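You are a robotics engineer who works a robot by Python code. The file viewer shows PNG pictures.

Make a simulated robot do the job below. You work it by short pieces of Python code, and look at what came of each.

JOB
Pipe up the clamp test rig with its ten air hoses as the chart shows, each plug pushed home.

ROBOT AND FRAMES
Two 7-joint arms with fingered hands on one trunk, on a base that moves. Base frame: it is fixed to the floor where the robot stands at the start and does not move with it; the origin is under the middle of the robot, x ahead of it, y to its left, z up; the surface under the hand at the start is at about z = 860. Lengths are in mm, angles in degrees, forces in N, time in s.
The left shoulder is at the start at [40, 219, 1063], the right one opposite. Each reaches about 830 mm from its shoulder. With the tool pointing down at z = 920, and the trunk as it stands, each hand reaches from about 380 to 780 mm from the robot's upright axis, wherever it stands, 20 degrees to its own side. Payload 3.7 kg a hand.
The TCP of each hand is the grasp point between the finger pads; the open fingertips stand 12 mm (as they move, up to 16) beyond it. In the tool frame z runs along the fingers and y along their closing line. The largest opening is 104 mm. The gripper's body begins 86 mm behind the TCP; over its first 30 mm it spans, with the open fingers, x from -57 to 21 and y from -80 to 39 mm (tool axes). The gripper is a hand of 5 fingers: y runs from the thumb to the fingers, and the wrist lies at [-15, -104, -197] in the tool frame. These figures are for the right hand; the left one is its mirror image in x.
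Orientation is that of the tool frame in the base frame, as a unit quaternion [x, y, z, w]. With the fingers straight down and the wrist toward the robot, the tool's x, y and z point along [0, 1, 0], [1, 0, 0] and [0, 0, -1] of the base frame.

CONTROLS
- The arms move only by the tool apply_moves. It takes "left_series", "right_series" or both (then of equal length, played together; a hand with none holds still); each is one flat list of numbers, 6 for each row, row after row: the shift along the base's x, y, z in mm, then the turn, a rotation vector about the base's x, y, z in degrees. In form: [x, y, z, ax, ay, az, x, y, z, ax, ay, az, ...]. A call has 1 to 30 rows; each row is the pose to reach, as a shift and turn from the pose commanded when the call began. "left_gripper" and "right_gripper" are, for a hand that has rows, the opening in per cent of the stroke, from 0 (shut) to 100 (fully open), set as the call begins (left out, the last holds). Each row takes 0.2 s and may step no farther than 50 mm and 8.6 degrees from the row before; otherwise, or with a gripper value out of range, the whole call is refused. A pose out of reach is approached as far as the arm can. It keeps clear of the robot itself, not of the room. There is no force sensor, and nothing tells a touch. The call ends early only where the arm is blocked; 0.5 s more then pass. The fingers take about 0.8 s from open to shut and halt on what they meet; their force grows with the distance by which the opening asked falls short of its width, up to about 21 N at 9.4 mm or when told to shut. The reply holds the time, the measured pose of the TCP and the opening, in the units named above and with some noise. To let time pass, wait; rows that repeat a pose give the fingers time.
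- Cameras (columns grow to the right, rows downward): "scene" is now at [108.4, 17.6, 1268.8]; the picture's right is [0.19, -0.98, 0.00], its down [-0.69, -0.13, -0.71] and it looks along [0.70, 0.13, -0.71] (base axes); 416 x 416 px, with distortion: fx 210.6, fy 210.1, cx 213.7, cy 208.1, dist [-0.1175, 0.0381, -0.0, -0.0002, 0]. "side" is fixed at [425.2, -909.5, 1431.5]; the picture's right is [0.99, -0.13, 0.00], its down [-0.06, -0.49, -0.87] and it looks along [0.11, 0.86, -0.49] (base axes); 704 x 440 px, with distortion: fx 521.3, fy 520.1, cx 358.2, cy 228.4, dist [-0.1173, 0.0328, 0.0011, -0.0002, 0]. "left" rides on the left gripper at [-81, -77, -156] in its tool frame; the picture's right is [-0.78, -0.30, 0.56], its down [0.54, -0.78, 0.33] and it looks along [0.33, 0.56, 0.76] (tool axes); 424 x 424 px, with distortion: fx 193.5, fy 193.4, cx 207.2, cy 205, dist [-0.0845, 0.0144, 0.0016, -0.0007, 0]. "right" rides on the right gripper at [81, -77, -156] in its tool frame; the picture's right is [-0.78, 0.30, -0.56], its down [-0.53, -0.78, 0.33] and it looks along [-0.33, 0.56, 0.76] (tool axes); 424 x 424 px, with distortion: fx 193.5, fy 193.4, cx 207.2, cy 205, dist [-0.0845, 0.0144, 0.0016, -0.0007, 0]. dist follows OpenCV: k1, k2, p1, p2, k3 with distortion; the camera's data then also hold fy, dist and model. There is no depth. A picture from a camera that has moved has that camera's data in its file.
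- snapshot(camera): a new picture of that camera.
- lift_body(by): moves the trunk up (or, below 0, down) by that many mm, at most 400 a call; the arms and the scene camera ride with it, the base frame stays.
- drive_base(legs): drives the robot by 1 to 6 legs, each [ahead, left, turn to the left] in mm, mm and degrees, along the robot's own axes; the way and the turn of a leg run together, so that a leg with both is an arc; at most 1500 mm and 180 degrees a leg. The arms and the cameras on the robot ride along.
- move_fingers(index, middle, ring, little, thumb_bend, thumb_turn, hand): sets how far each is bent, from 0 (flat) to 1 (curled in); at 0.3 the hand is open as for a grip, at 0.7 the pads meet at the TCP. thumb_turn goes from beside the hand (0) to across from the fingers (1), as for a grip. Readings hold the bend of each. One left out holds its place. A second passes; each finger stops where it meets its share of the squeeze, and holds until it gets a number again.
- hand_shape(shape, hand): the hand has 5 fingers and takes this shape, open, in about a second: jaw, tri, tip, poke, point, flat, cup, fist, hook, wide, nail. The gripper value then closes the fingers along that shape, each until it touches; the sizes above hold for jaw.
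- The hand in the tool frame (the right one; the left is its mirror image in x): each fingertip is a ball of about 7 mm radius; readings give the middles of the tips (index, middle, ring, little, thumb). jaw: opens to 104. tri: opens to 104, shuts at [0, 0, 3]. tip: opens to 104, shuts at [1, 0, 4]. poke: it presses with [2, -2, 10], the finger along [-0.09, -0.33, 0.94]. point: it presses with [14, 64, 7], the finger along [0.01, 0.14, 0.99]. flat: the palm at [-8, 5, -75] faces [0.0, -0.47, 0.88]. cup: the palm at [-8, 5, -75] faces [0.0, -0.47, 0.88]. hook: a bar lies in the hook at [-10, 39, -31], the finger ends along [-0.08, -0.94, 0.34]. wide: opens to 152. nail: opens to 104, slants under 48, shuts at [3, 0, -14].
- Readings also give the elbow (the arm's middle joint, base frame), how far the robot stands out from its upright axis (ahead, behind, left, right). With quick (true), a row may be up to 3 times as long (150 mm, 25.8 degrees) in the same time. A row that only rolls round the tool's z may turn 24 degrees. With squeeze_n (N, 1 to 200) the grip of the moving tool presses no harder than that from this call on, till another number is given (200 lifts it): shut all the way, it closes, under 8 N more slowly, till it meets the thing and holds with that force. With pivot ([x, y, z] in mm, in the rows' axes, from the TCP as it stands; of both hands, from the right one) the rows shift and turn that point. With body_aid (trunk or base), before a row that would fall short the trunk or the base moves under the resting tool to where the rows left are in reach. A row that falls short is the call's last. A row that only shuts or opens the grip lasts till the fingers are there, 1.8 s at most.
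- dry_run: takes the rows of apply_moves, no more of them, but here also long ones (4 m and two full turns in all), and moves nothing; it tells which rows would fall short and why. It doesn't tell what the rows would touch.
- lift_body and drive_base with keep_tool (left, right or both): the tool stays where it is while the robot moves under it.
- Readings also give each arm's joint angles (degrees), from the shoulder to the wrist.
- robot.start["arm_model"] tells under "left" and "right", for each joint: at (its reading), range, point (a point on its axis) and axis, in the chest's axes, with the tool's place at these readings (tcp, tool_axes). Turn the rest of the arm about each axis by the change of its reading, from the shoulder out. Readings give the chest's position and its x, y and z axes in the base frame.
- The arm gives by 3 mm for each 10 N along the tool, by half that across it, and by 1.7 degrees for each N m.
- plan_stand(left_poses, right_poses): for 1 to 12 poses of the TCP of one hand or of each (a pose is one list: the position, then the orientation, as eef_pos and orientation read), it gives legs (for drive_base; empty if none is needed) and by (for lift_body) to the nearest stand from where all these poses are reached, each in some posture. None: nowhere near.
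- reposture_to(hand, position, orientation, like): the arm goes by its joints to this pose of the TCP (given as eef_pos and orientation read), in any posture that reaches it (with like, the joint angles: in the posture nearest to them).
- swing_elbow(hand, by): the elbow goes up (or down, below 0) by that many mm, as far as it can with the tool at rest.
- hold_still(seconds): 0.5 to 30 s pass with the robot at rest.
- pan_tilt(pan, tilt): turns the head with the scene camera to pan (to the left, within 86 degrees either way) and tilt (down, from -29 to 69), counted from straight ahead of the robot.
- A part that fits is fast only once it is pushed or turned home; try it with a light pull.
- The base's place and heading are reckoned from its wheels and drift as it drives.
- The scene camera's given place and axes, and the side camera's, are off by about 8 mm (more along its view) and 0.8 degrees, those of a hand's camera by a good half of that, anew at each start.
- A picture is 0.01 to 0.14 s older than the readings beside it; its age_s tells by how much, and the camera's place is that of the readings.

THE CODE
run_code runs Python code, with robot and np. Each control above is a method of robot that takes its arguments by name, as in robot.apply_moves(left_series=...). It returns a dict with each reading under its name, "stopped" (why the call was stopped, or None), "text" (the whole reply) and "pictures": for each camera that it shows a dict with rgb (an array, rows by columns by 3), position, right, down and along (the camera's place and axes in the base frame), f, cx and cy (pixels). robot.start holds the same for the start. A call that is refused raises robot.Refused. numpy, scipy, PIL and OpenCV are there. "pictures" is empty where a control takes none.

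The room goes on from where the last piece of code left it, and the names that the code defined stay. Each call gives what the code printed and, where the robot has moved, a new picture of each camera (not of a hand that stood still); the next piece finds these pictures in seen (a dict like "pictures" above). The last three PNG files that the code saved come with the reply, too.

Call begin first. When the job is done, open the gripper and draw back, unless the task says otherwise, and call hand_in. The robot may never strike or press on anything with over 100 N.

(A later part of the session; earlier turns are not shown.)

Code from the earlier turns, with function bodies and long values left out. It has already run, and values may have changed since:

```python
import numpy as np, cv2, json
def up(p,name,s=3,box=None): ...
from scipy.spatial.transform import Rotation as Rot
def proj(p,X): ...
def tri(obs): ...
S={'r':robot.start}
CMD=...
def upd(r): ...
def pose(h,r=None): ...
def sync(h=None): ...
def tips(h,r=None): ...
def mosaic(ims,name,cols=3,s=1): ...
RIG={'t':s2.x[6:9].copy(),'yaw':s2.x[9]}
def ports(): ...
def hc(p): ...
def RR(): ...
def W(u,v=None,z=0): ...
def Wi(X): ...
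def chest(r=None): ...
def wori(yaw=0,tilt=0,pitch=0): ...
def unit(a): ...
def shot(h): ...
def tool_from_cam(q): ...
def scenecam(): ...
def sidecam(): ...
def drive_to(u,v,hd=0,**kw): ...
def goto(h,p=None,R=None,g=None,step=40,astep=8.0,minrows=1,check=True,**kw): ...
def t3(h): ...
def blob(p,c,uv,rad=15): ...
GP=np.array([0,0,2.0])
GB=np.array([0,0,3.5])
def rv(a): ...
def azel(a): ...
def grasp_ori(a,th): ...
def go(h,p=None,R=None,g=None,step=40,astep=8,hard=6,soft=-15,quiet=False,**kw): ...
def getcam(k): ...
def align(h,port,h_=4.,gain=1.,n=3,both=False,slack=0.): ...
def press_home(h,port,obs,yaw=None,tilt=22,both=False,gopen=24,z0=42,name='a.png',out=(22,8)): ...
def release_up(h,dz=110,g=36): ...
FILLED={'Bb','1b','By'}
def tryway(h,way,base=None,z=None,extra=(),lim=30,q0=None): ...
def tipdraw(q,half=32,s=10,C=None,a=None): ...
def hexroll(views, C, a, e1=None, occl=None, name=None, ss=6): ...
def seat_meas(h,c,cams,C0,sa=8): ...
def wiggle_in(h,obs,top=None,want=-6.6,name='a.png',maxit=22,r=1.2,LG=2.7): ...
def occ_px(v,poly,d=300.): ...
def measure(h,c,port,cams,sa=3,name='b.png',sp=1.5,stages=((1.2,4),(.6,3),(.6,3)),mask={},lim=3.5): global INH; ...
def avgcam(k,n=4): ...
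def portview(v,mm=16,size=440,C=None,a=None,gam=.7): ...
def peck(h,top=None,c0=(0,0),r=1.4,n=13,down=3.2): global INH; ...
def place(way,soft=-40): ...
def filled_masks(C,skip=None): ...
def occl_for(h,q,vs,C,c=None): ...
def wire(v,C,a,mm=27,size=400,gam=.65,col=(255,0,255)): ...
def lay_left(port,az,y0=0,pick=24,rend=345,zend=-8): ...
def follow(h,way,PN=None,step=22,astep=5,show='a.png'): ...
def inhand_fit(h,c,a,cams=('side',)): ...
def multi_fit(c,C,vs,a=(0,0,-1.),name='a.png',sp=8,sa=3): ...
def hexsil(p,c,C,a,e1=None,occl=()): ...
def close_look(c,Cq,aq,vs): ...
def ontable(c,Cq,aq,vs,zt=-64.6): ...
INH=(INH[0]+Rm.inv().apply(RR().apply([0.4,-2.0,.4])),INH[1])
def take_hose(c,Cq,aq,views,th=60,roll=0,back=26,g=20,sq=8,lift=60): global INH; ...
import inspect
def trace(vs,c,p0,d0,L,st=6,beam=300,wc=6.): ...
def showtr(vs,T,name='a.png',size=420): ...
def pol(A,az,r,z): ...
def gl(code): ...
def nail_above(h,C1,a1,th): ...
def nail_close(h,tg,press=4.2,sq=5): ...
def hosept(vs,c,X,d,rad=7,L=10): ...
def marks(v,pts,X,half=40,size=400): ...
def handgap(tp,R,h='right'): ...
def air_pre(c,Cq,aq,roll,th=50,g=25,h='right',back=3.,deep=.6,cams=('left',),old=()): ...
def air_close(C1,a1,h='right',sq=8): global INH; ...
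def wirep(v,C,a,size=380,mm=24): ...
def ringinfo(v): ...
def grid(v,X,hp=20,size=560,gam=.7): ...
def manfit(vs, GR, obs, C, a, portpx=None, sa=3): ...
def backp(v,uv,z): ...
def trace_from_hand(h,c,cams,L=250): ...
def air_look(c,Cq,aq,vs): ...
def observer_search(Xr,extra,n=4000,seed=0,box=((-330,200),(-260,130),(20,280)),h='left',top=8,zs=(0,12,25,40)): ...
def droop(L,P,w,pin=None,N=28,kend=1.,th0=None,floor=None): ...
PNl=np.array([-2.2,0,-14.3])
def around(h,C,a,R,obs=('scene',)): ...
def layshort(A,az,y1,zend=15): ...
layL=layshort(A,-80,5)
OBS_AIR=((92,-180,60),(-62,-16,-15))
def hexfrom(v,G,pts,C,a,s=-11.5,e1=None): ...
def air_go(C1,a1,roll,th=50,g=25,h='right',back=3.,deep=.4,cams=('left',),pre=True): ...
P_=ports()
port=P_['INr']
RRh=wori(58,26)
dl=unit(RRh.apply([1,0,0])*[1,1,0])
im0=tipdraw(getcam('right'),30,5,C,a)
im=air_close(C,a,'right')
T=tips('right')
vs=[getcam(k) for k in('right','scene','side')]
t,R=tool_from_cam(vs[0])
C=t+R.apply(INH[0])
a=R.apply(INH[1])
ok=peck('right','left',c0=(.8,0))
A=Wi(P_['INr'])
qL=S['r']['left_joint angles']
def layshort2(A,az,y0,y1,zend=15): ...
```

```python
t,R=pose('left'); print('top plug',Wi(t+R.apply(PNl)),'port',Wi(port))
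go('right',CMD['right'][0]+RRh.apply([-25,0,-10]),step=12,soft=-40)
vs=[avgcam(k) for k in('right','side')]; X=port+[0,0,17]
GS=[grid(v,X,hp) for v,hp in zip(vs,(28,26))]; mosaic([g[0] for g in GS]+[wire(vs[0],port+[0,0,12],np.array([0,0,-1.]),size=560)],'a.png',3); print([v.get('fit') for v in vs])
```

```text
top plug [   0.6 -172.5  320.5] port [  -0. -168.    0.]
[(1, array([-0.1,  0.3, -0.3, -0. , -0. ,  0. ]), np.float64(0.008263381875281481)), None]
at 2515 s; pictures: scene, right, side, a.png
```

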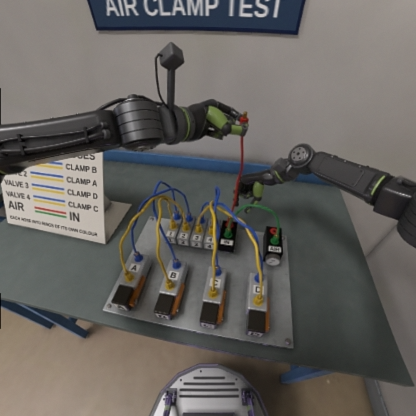

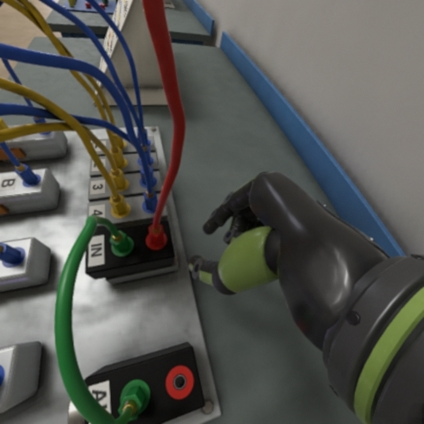

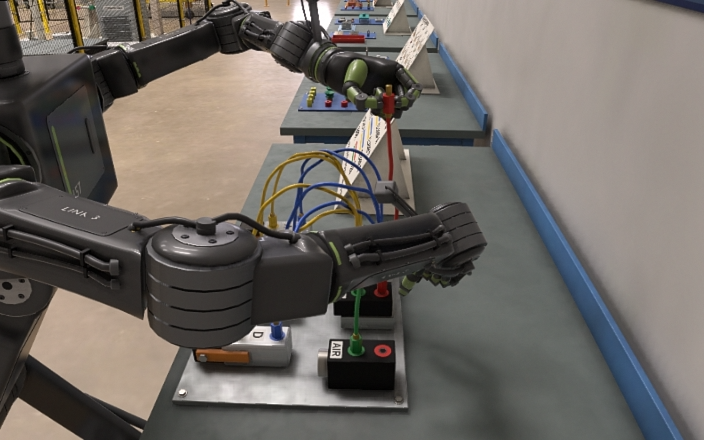

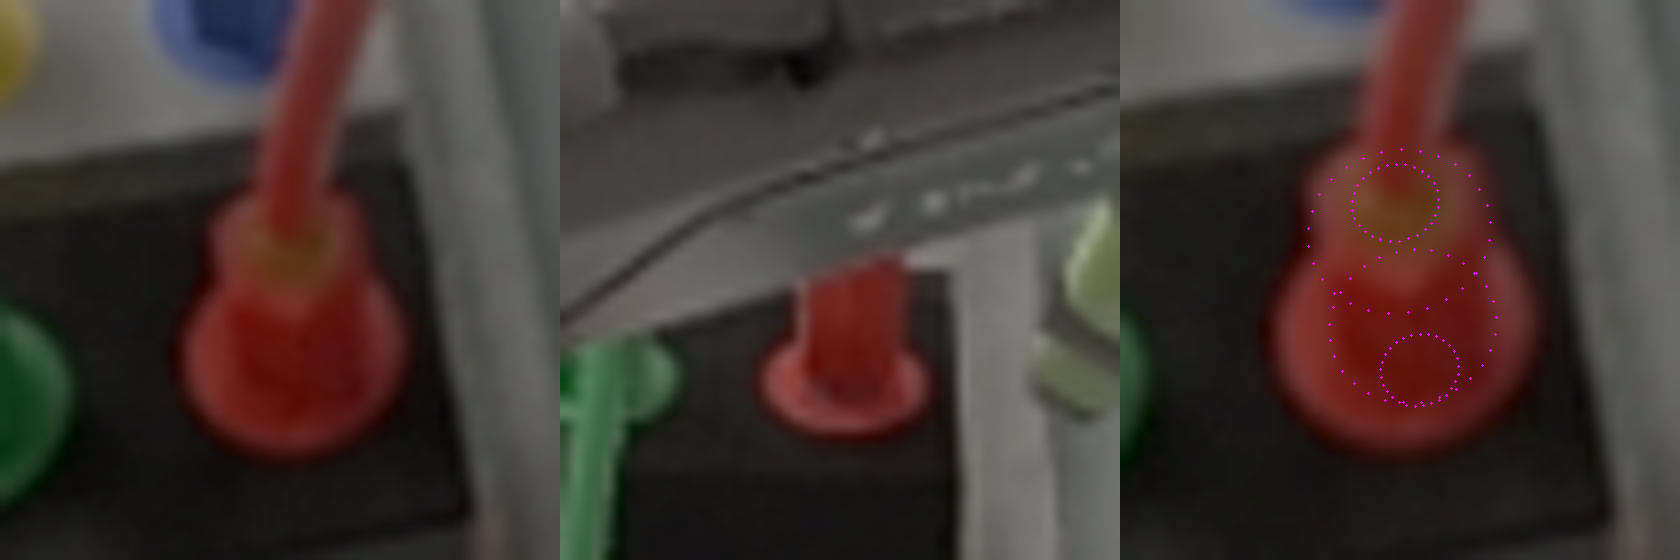

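```python
print(GB)
src=inspect.getsource(press_home).replace("def press_home(h,port,obs,","def press_home2(h,port,obs,lagmax=15,").replace("or lag>12 or","or lag>lagmax or").replace("range(11)","range(13)")
exec(src)
press_home2('right',port,'side',lagmax=15,yaw=55,tilt=24,both=False,gopen=23)
```

```text
[0.  0.  3.5]
OFF right err 16.3 0.7 at [   2.8 -165.8   39.9]
press [(42.6, 3.5), (42.8, 6.7), (41.5, 8.3), (38.3, 7.2), (38.2, 9.1), (37.2, 10.1), (36.8, 11.7)] op 0.0 i [-0.2  5.7  4.8] m [ -8.9  -3.3 -54.6] t [  1.2 -10.2   3.7]
OFF right err 13.7 0.7 at [   1.5 -167.7   27.4]
at 2529 s; pictures: scene, right, side, a.png
```

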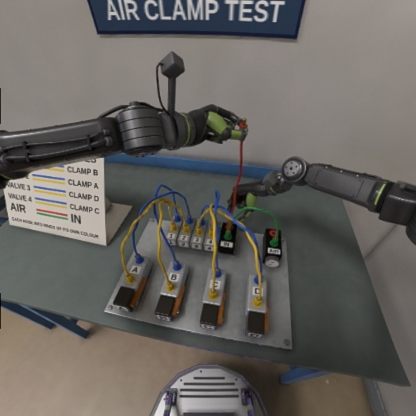

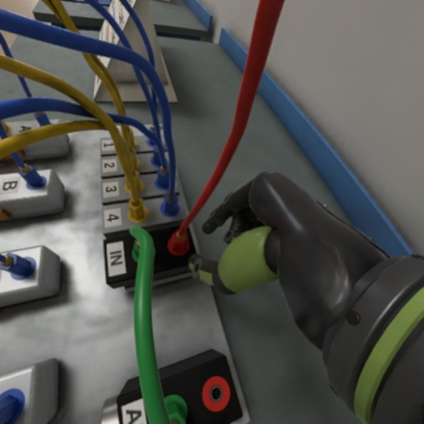

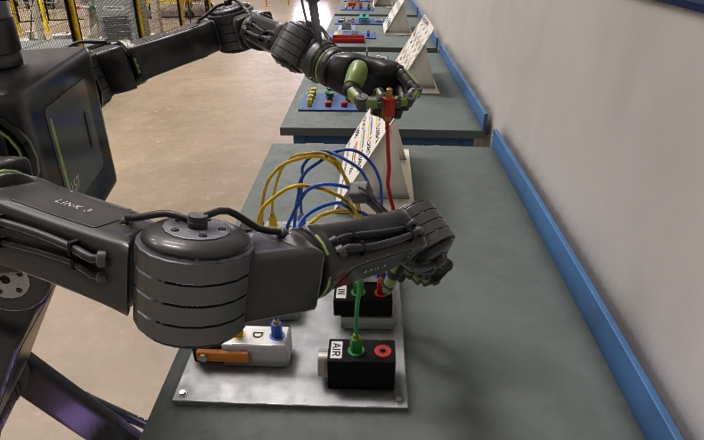

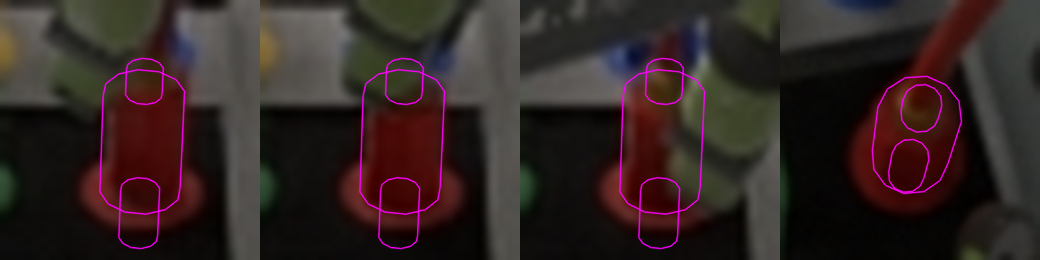

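```python
sync(); print(Wi(pose('right')[0]),t3('left'))
go('right',W(45,-205,75),wori(55,24),step=12,soft=-40)
go('right',W(90,-300,150),wori(45,10),step=20)
vs=[avgcam(k) for k in('side','right')]
mosaic([grid(vs[0],W(-19,-150,12),36,700)[0],grid(vs[1],W(-19,-150,12),40,700)[0]],'a.png',2)
```

```text
[  20.4 -181.2   30.8] op 11.1 i [ -4.2  12.6 -13.5] m [  7.8  -2.7 -53.3] t [ -2.8 -14.3 -15.2]
at 2533 s; pictures: scene, right, side, a.png
```

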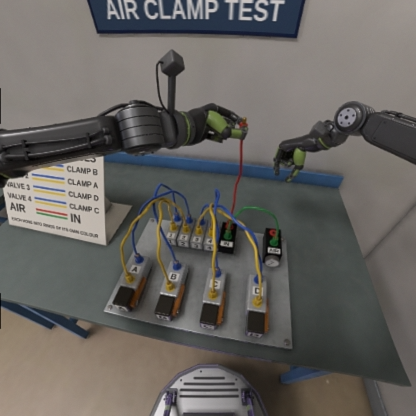

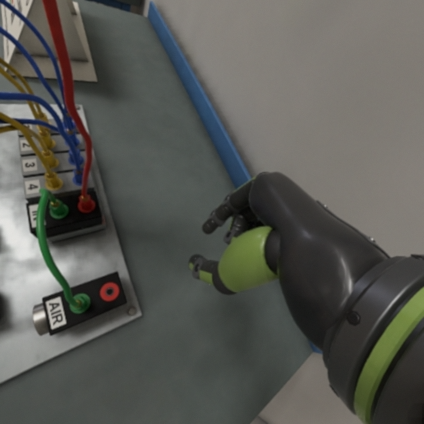

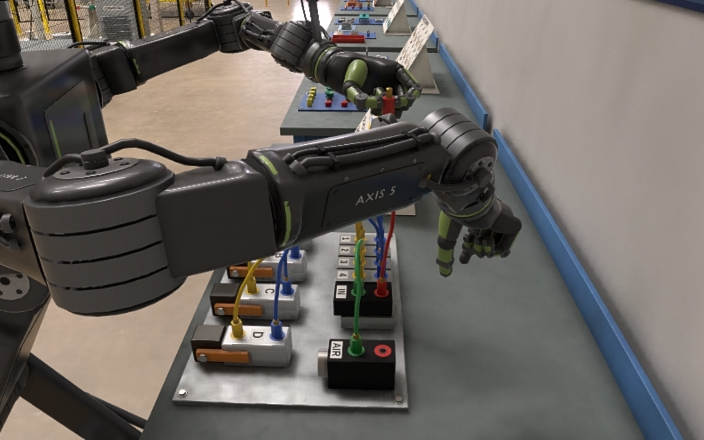

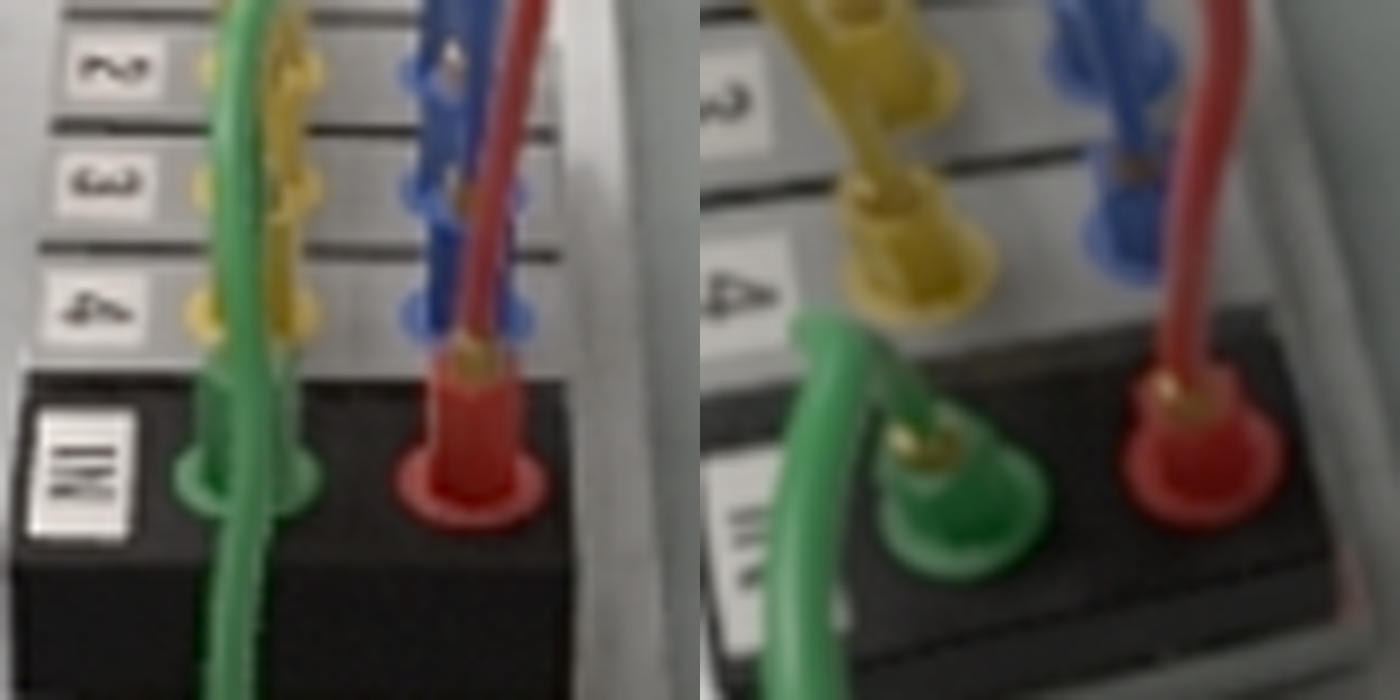

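```python
FILLED.add('INr')
go('right',W(-20,-440,170),wori(20,15)); go('right',W(-175,-490,120),wori(0,10))
layL=layshort2(A,-76,10,8)
follow('left',layL[:2],step=10,astep=3,show=None)
drive_to(-520,-260,-12,keep_tool='left')
upd(robot.lift_body(by=float(1215-chest()[0][2]),keep_tool='left')); sync()
print(Wi(pose('left')[0]),Wi(pose('right')[0]),t3('left'))
for v in [scenecam(),hc(shot('left'))]: print(ringinfo(v))
follow('left',layL[2:],step=12,astep=3,show='b.png')
release_up('left',dz=120)
upd(robot.hold_still(seconds=2))
up(sidecam()['rgb'][180:440,200:520],'a.png',3)
```

```text
Traceback (most recent call last):
  File "code315", line 2, in <module>
    go('right',W(-20,-440,170),wori(20,15)); go('right',W(-175,-490,120),wori(0,10))
                                             ~~^^^^^^^^^^^^^^^^^^^^^^^^^^^^^^^^^^^^^
  File "code70", line 14, in go
    r=goto(h,p,R,g=g,step=step,astep=astep,**kw)
  File "code35", line 7, in goto
    if 'every row' not in t: raise Short(t.split(h+' fingertips')[0])
                             ^^^^^^^^^^^^^^^^^^^^^^^^^^^^^^^^^^^^^^^^
Short: right hand would fall short: row 1 (row 1: joint 4 at its end (1 is at the shoulder); short by 5.0 mm and 1.0 degrees; the last pose is in reach with the trunk moved by -50.0 mm; with body_aid the robot looks for a place from which the rows are in reach)
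at 2535 s; pictures: scene, right, side
```

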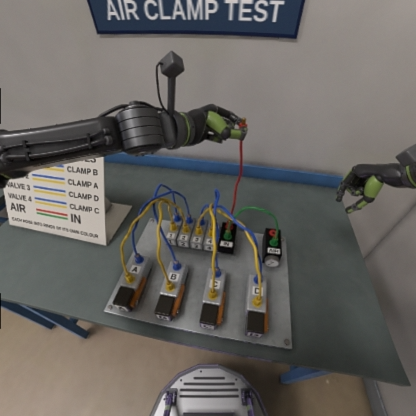

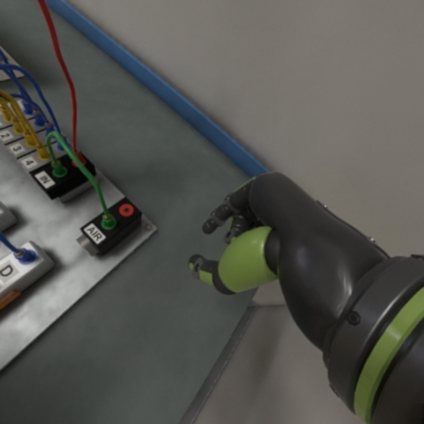

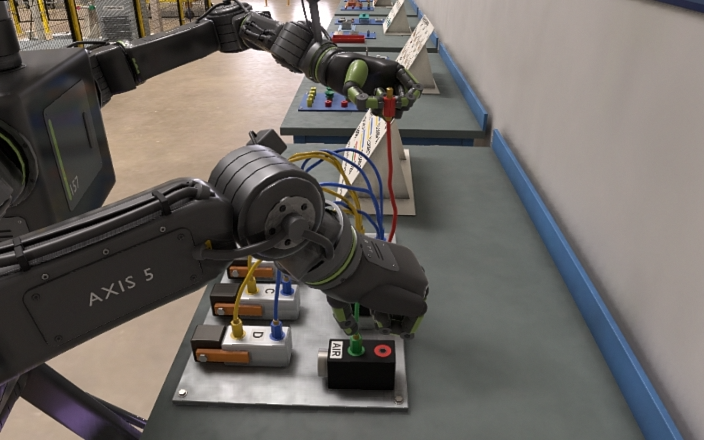

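```python
go('right',W(-148,-480,115),wori(0,10))
layL=layshort2(A,-76,10,8)
follow('left',layL[:2],step=10,astep=3,show=None)
drive_to(-520,-260,-12,keep_tool='left')
upd(robot.lift_body(by=float(1215-chest()[0][2]),keep_tool='left')); sync()
print(Wi(pose('left')[0]),Wi(pose('right')[0]),t3('left'))
for v in [scenecam(),hc(shot('left'))]: print(ringinfo(v))
follow('left',layL[2:],step=12,astep=3,show='b.png')
release_up('left',dz=120)
upd(robot.hold_still(seconds=2))
up(sidecam()['rgb'][180:440,200:520],'a.png',3)
```

```text
26.0 27.7 
base [-524.5 -262.6  -12. ]
[  28.7 -287.4  254.7] [-264.6 -669.7  115. ] op 10.7 i [ -3.6  11.9 -14.2] m [  7.8  -2.7 -53.3] t [ -2.  -13.4 -14.6]
[('AIRr', None)]
[('AIRr', (0.1, [0.4544561893999809, 0.2856171574805385], 12.6))]
25.3 25.7 25.7 25.7
at 2560 s; pictures: scene, right, left, side, b.png, a.png
```

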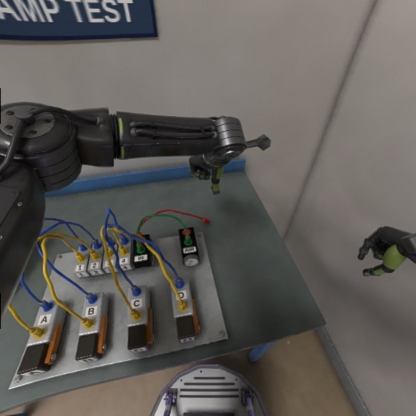

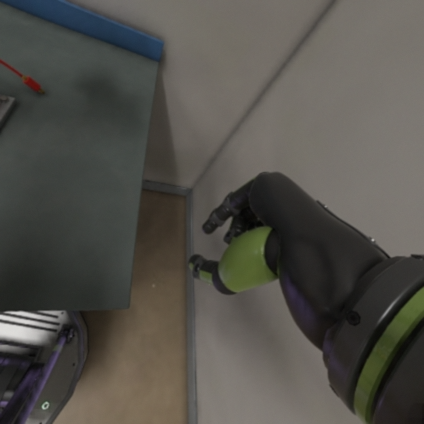

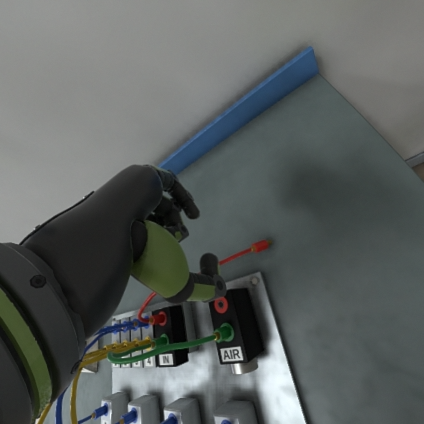

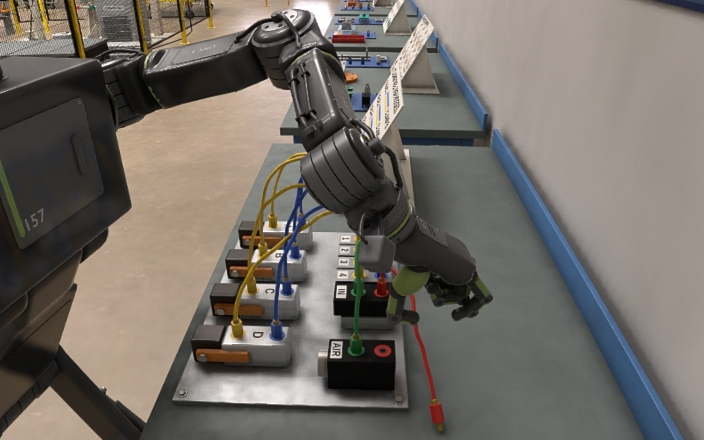

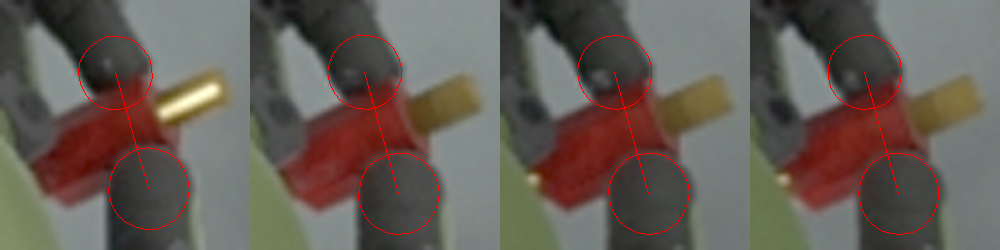

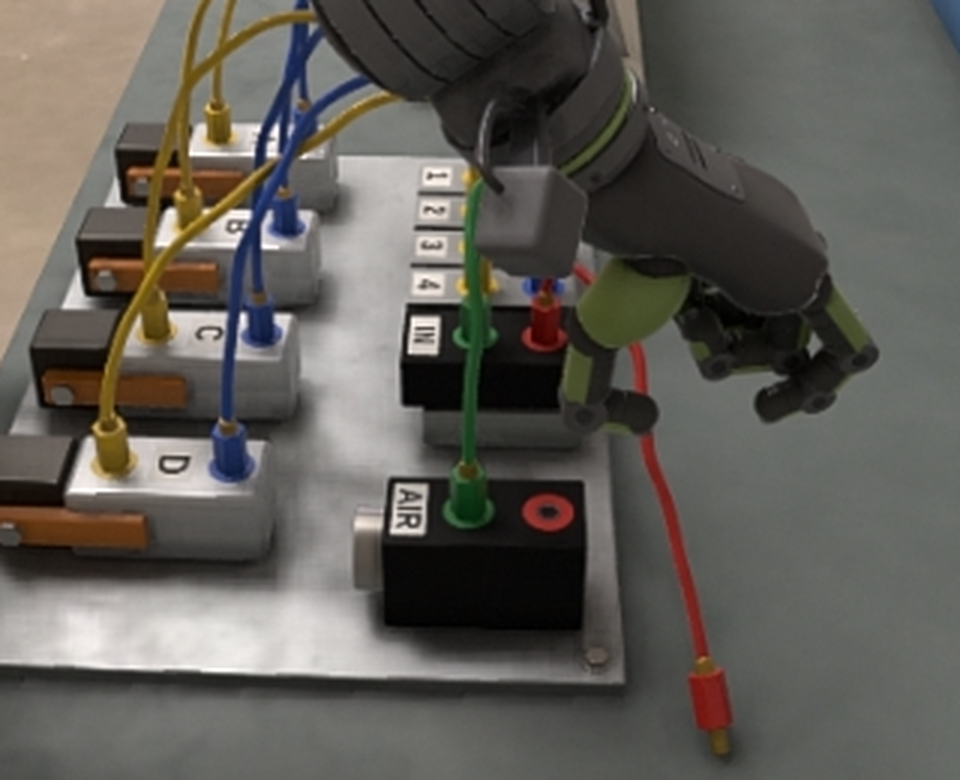

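```python
sd=avgcam('side')
go('left',W(50,-290,230),wori(-10,-10),step=25); go('left',W(60,-215,250),wori(-35,-17,-5),step=25)
upd(robot.hand_shape(shape='tip',hand='left')); sync(); goto('left',g=20,minrows=4)
go('left',W(108,-185,170),wori(*OBS_AIR[1]),step=25); go('left',W(105,-182,66),wori(*OBS_AIR[1]),step=20)
go('right',W(-120,-530,120),wori(5,10)); go('right',W(85,-425,25),wori(25,15),step=25)
cams=[scenecam(),hc(shot('left')),hc(shot('right'))]
for v in cams: print(ringinfo(v))
vs=[getcam(k) for k in('right','scene','left')]+[sd]
X0,e=tri([(v,blob(v,'r',proj(v,W(65,-380,-46))[0],r_)) for v,r_ in zip(vs,(22,8,12,14))]); print(Wi(X0),e)
GR=[grid(v,X0,hp,420) for v,hp in zip(vs,(30,14,18,24))]; mosaic([g[0] for g in GR],'a.png',4)
```

```text
[('AIRr', None)]
[('AIRr', (0.1, [-1.2925734603169983, -0.24068947772177351], 12.2))]
[('AIRr', (0.11, [-0.5098083325009339, -0.9590060226094459], 12.1))]
[  68.1 -375.4  -49.4] [ 7.3  6.9 19.1  6.4]
at 2576 s; pictures: scene, right, left, side, a.png
```

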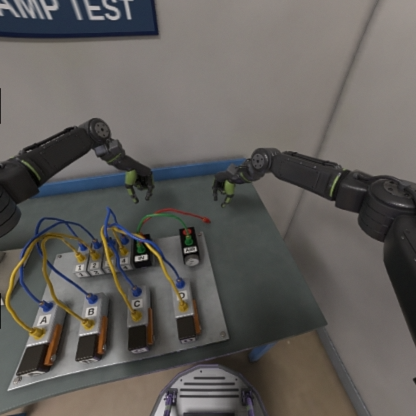

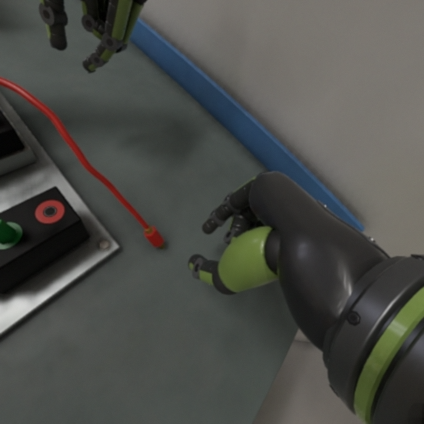

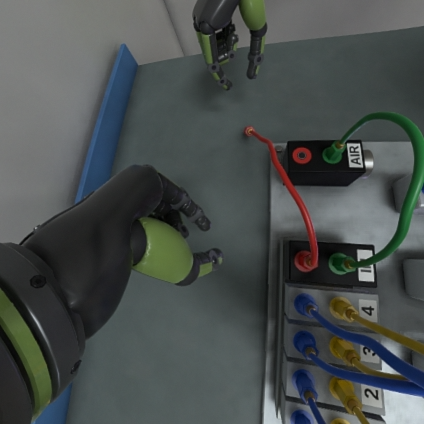

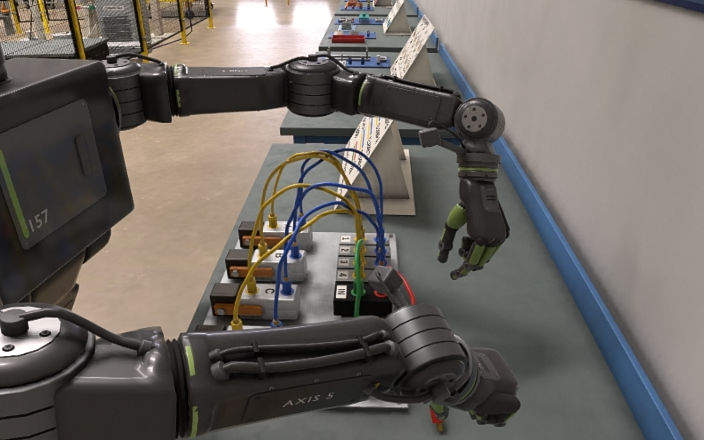

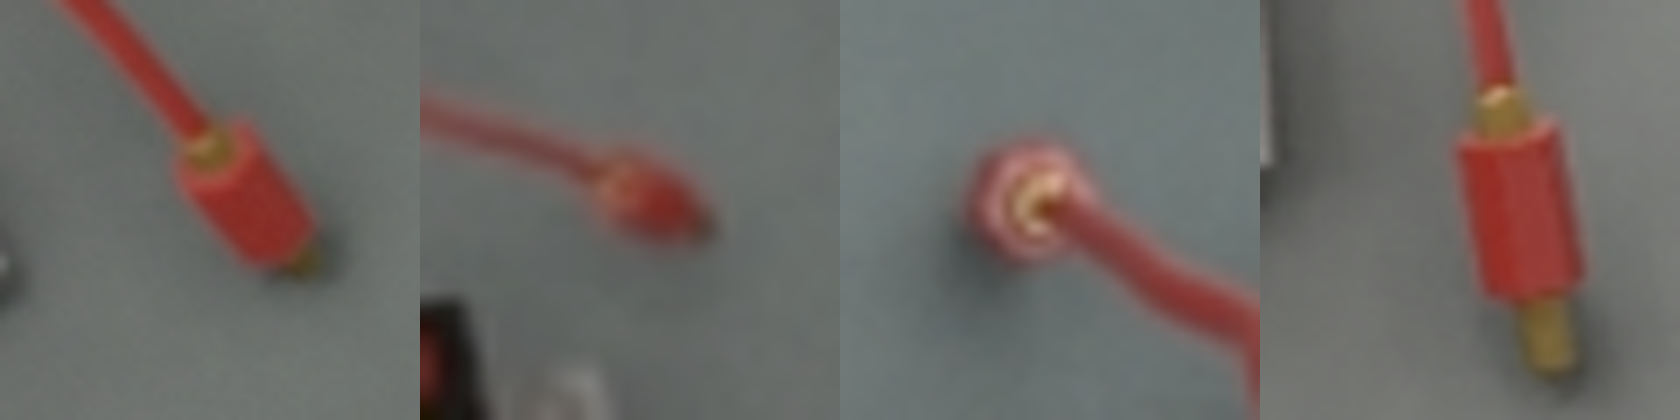

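```python
dR=RR().apply([-.8,-.6,0]); RIG['t']=RIG['t']+dR; P_=ports(); port=P_['AIRr']; vs[3]=dict(vs[3]); vs[3]['position']=vs[3]['position']+dR
a0=RR().apply([np.cos(np.radians(-72))*.6,np.sin(np.radians(-72))*.6,-.8])
Cq,aq=manfit(vs,GR,[(0,-11.5,215,158,1),(0,11.5,278,235,.7),(0,24,303,266,1),(1,-11.5,212,190,1),(1,11.5,256,214,.6),(1,24,283,226,.7),(2,-11.5,196,198,1),(2,11.5,180,207,.6),(3,-11.5,248,135,.7),(3,11.5,276,287,.7),(3,24,292,366,.7)],X0,a0,sa=15)
print(Wi(Cq),azel(aq),'tip low z',Wi(Cq)[2]+24*aq[2]-3.6*np.sqrt(1-aq[2]**2))
R=Rot.from_rotvec(-aq*np.radians(15))*grasp_ori(aq,55); n=np.array([np.sin(np.radians(55)),0,np.cos(np.radians(55))])
go('right',Cq-18*aq-R.apply(GP+30*n),R,step=14); go('right',Cq-6*aq-R.apply(GP+26*n),R,step=10)
v0=avgcam('right'); G0=grid(v0,Cq,22); G2=grid(avgcam('left'),Cq,10); mosaic([G0[0],wire(v0,Cq,aq,size=560),G2[0]],'a.png',3)
e1=np.cross([0,0,1],aq); hexsil(v0,'r',Cq,aq,e1); hexroll([v0,vs[3]],Cq,aq,e1=e1)
```

```text
shifts {} C-port [ 74.6 -72.1 -46. ] tip [ 79.5 -86.1 -64.9] lean [ 11.7 -33.3] res [ 1.7  1.6 -0.4 -0.5  0.5  0.5 -2.5 -0.7 -0.5  0.  -0.5  0.3  0.8  1.3 -0.7 -0.8 -0.2  0.3 -0.2 -1.  -0.4 -1.   0.1  0.1]
[  74.6 -377.1  -46. ] (np.float64(-70.6), np.float64(-52.0)) tip low z -67.13586399844947
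outline: flat at 20.0 ratio 3.19 [1.4, 1.9, 2.5, 3.0, 3.2, 3.1, 2.8, 2.3, 1.7, 1.3, 1.0, 1.1]
flat at 27.0 [(12.0, 9.4), (27.0, 18.9)]
at 2579 s; pictures: scene, right, side, a.png
```

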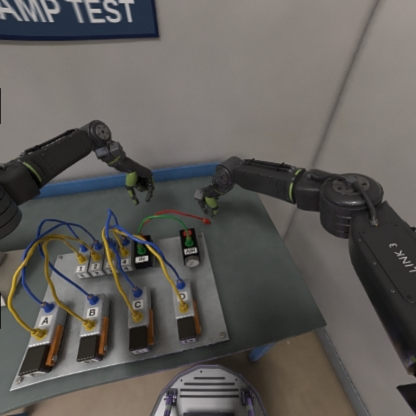

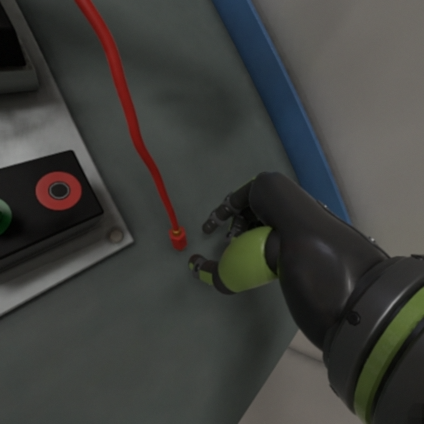

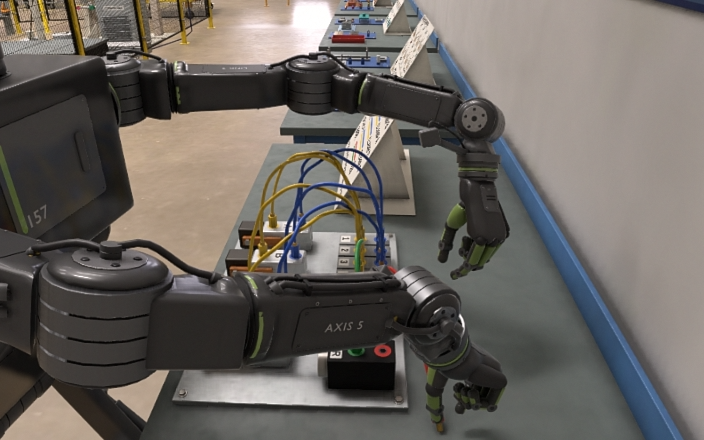

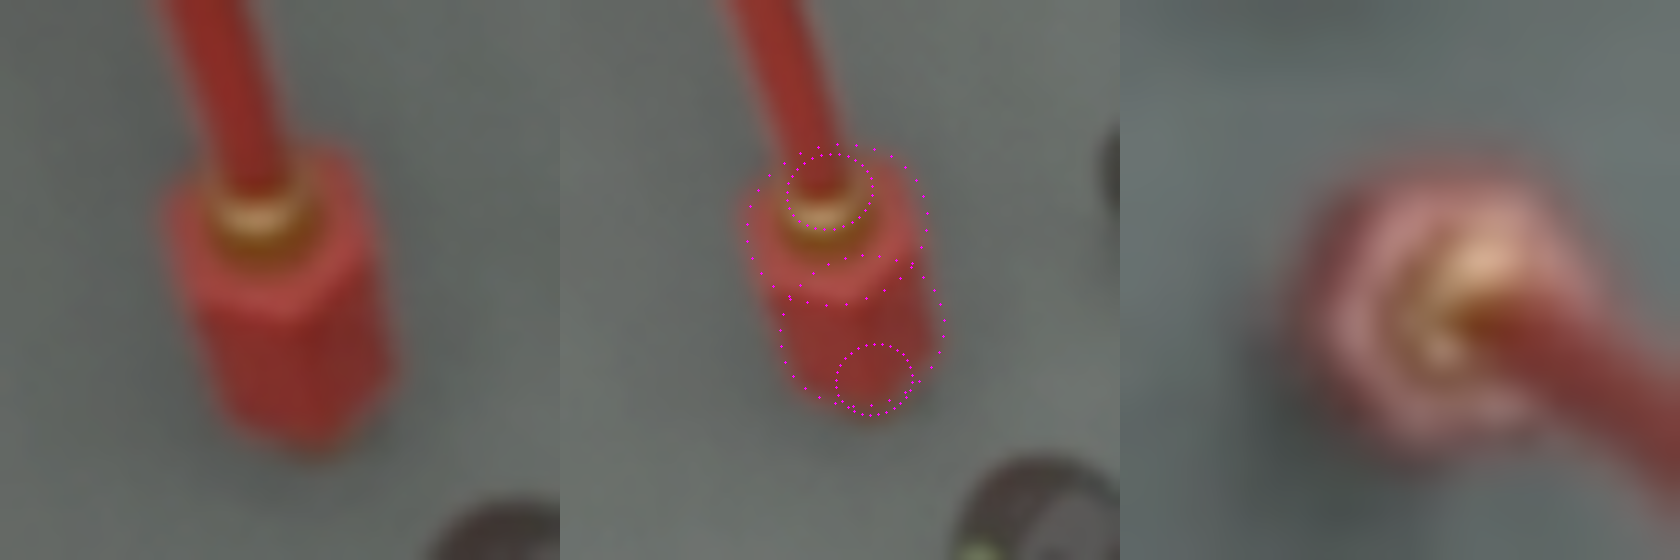

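```python
hexfrom(v0,G0,[(160,200),(190,295),(295,318),(368,245),(345,148),(240,125)],Cq,aq)
Cq=Cq+RR().apply([-.4,-.2,.5])
q=getcam('right'); S['off']['right']=np.clip(CMD['right'][0]-tool_from_cam(q)[0],-4,4)
Rg=air_go(Cq,aq,20,th=52,cams=('left',),pre=False)
```

```text
radii [8.6 8.2 8.7 8.2 8.6 8.9] flat at 21.3 quality 0.99
resid [-0.8  0.5  0.3]
at 2582 s; pictures: scene, right, side, a.png
```

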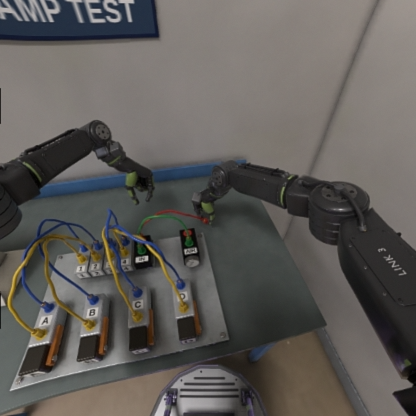

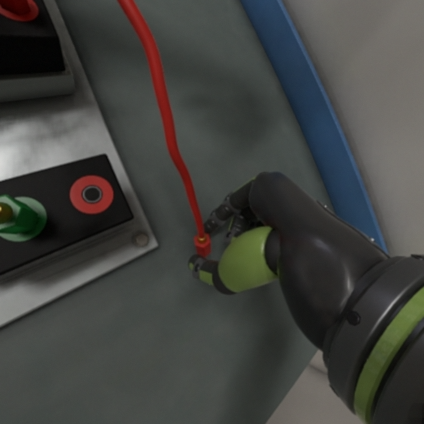

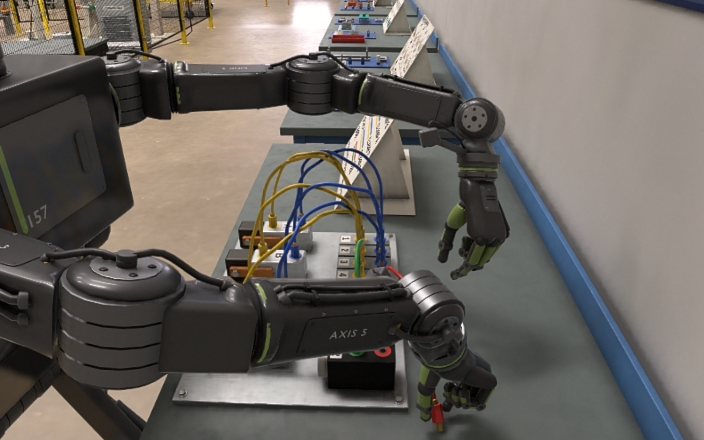

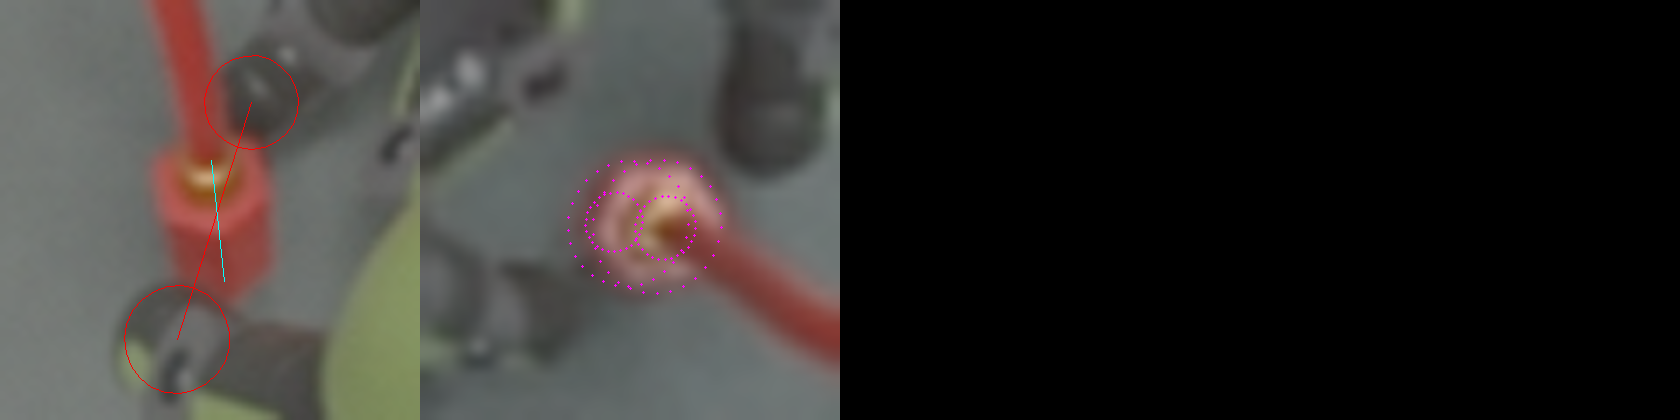

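```python
n_=Rg.apply([np.sin(np.radians(52)),0,np.cos(np.radians(52))]); Cq=Cq+.4*n_
im=air_close(Cq,aq); T=tips('right'); print('d',np.linalg.norm(T[0]-T[4]))
goto('right',CMD['right'][0]+[0,0,20],step=10); print(t3('right'))
place([(66,-381,20,38,150),(46,-364,55,37,162),(20,-334,58,36,174),(0,-305,42,35,180)])
align('right',port,5,1.)
vs=[getcam(k) for k in('right','left','scene')]; t,R=tool_from_cam(vs[0]); C=t+R.apply(INH[0]); a=R.apply(INH[1]); print(rv(C+24*a-port),rv(a)*57.3,[(v.get('fit') or [0])[0] for v in vs])
mosaic([im,wire(vs[0],C,a)]+[wirep(v,C,a,400,26) for v in vs[1:]],'a.png',4)
```

```text
op 9.0 i [ 0.8 10.3  3.9] m [ -7.3  -3.3 -58.1] t [ -0.5 -14.7   3.1]
(array([-1.6, -2.2,  6.4]), array([-0.6, -0. ,  0.8]))
d 25.04655664956762
op 9.6 i [ 0.8 10.3  3.9] m [ -7.2  -1.3 -58.4] t [  0.  -14.6   3. ]
24.9 24.9 24.9 24.5 
[0.2 0.  4.4] [  0.   -0.1 -57.3] [0, 0, 0]
at 2590 s; pictures: scene, right, side, a.png
```

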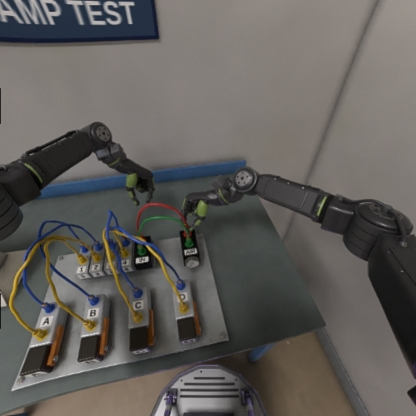

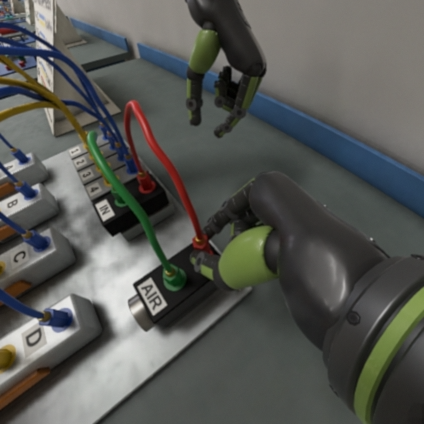

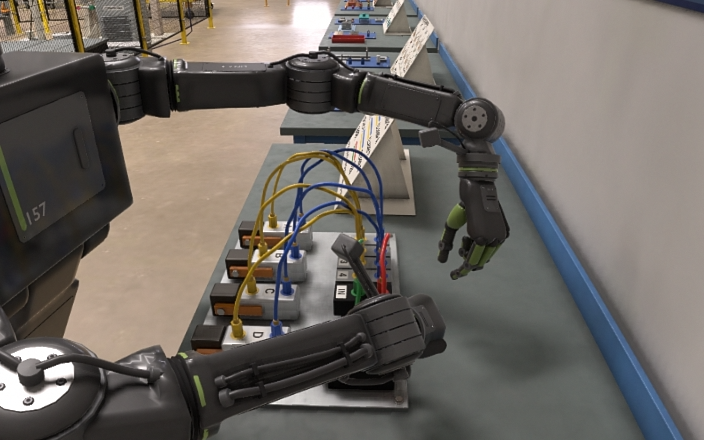

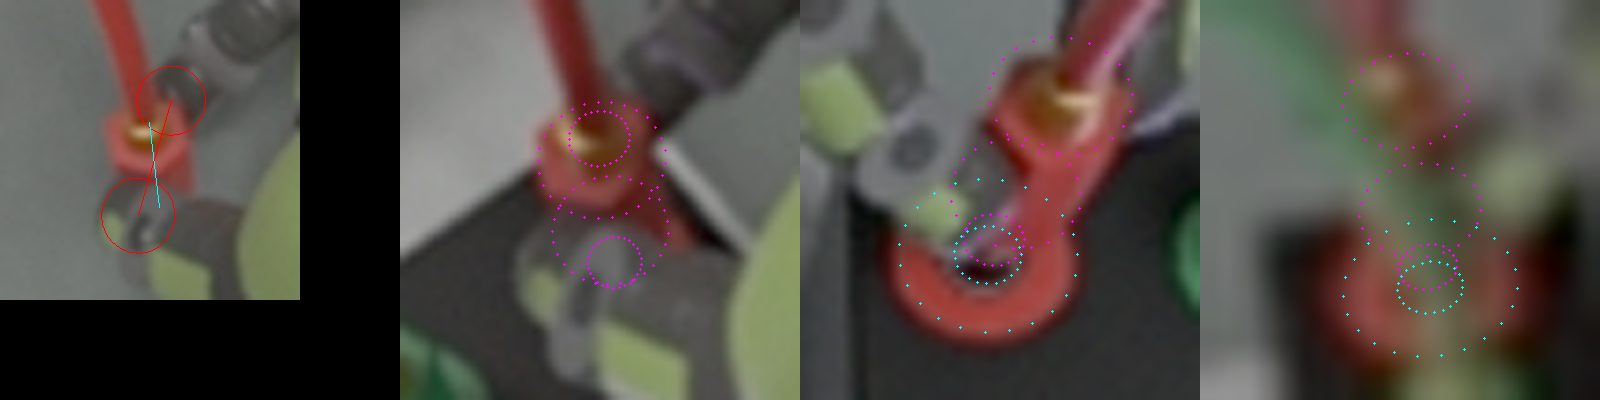

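```python
ok=peck('right',None)
if ok: print(wiggle_in('right',('left','scene')))
```

```text
peck IN [ 1.  -0.7]->[ 0.8  0.1 -1.7] d24
in: [ 0.8 -0.3 -1.3] l2.4 d24.3 | [ 0.7 -0.2 -1.4] l2.6 d24.3 | [ 0.2  0.7 -1.9] l2.2 d24.1 | [ 0.7  0.7 -2. ] l2.7 d24.3 | [-0.7 -0.1 -1.3] l3.3 d24.3 | [-1.2 -0.1 -2.5] l1.5 d24.3 | [ 0.1 -2.3 -2.1] l3.1 d23.5 | [ 0.6 -0.8 -2.5] l2.3 d23.5 | [ 0.9 -1.7 -2.2] l3.0 d23.5 | [ 0.8 -1.5 -2. ] l2.9 d23.5 | [ 0.1 -1.4 -4.9] l-0.2 d24.5 | [-1.5 -2.1 -5.4] l1.3 d24.5 | [-1.4 -1.4 -6.8] l1.3 d24.5 | [-1.6 -1.9 -8. ] l1.6 d24.3 | [-0.2 -1.5 -7.6] l3.1 d24.3
(-7.6, 3.1, 24.3)
at 2600 s; pictures: scene, right, side, a.png
```

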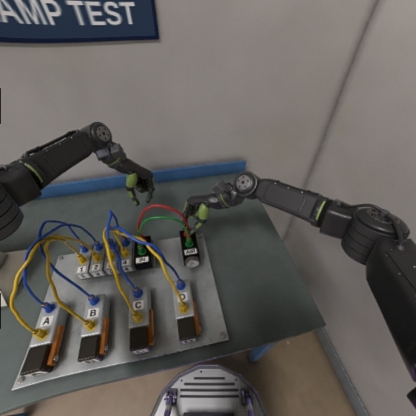

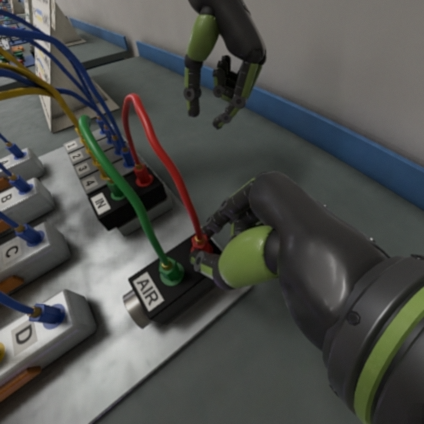

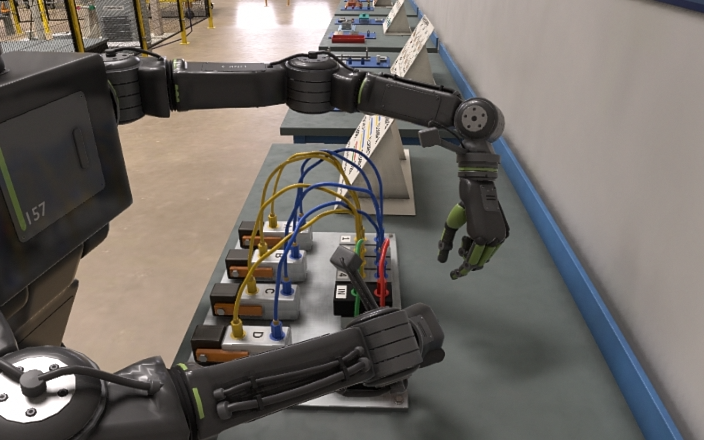

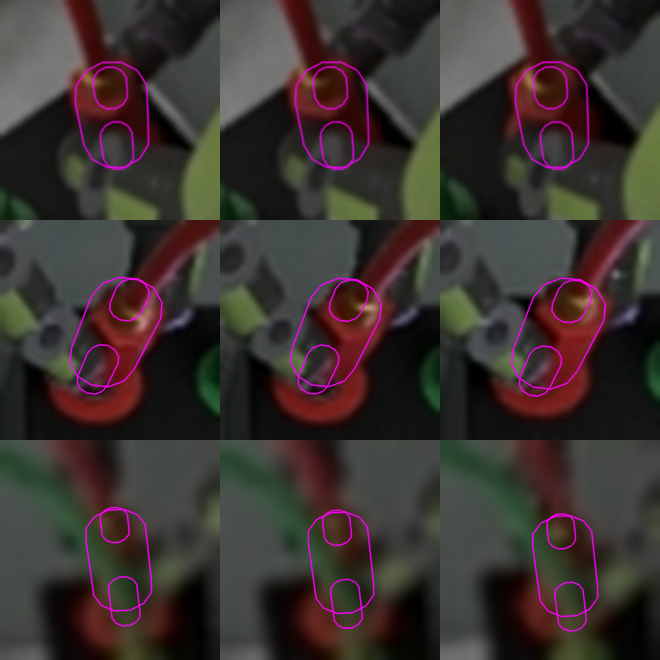

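```python
src3=inspect.getsource(press_home).replace("def press_home(h,port,obs,","def press_home3(h,port,obs,lagmax=11.5,").replace("or lag>12 or","or lag>lagmax or").replace("log[-1][1] if S['ok'] else 1","log[-1][1] if S['ok'] else max(1,float((pose(h)[0]-CMD[h][0])[2]))")
exec(src3)
press_home3('right',port,'left',yaw=35,tilt=26,gopen=23)
```

```text
press [(43.1, 3.9), (42.1, 6.0), (40.3, 7.1), (37.7, 6.6), (35.3, 6.2), (35.3, 8.1), (35.3, 10.1)] op 0.2 i [0.7 7.2 4.9] m [ -9.2  -2.9 -54.8] t [-0.5 -9.2  4.2]
at 2613 s; pictures: scene, right, side, a.png
```

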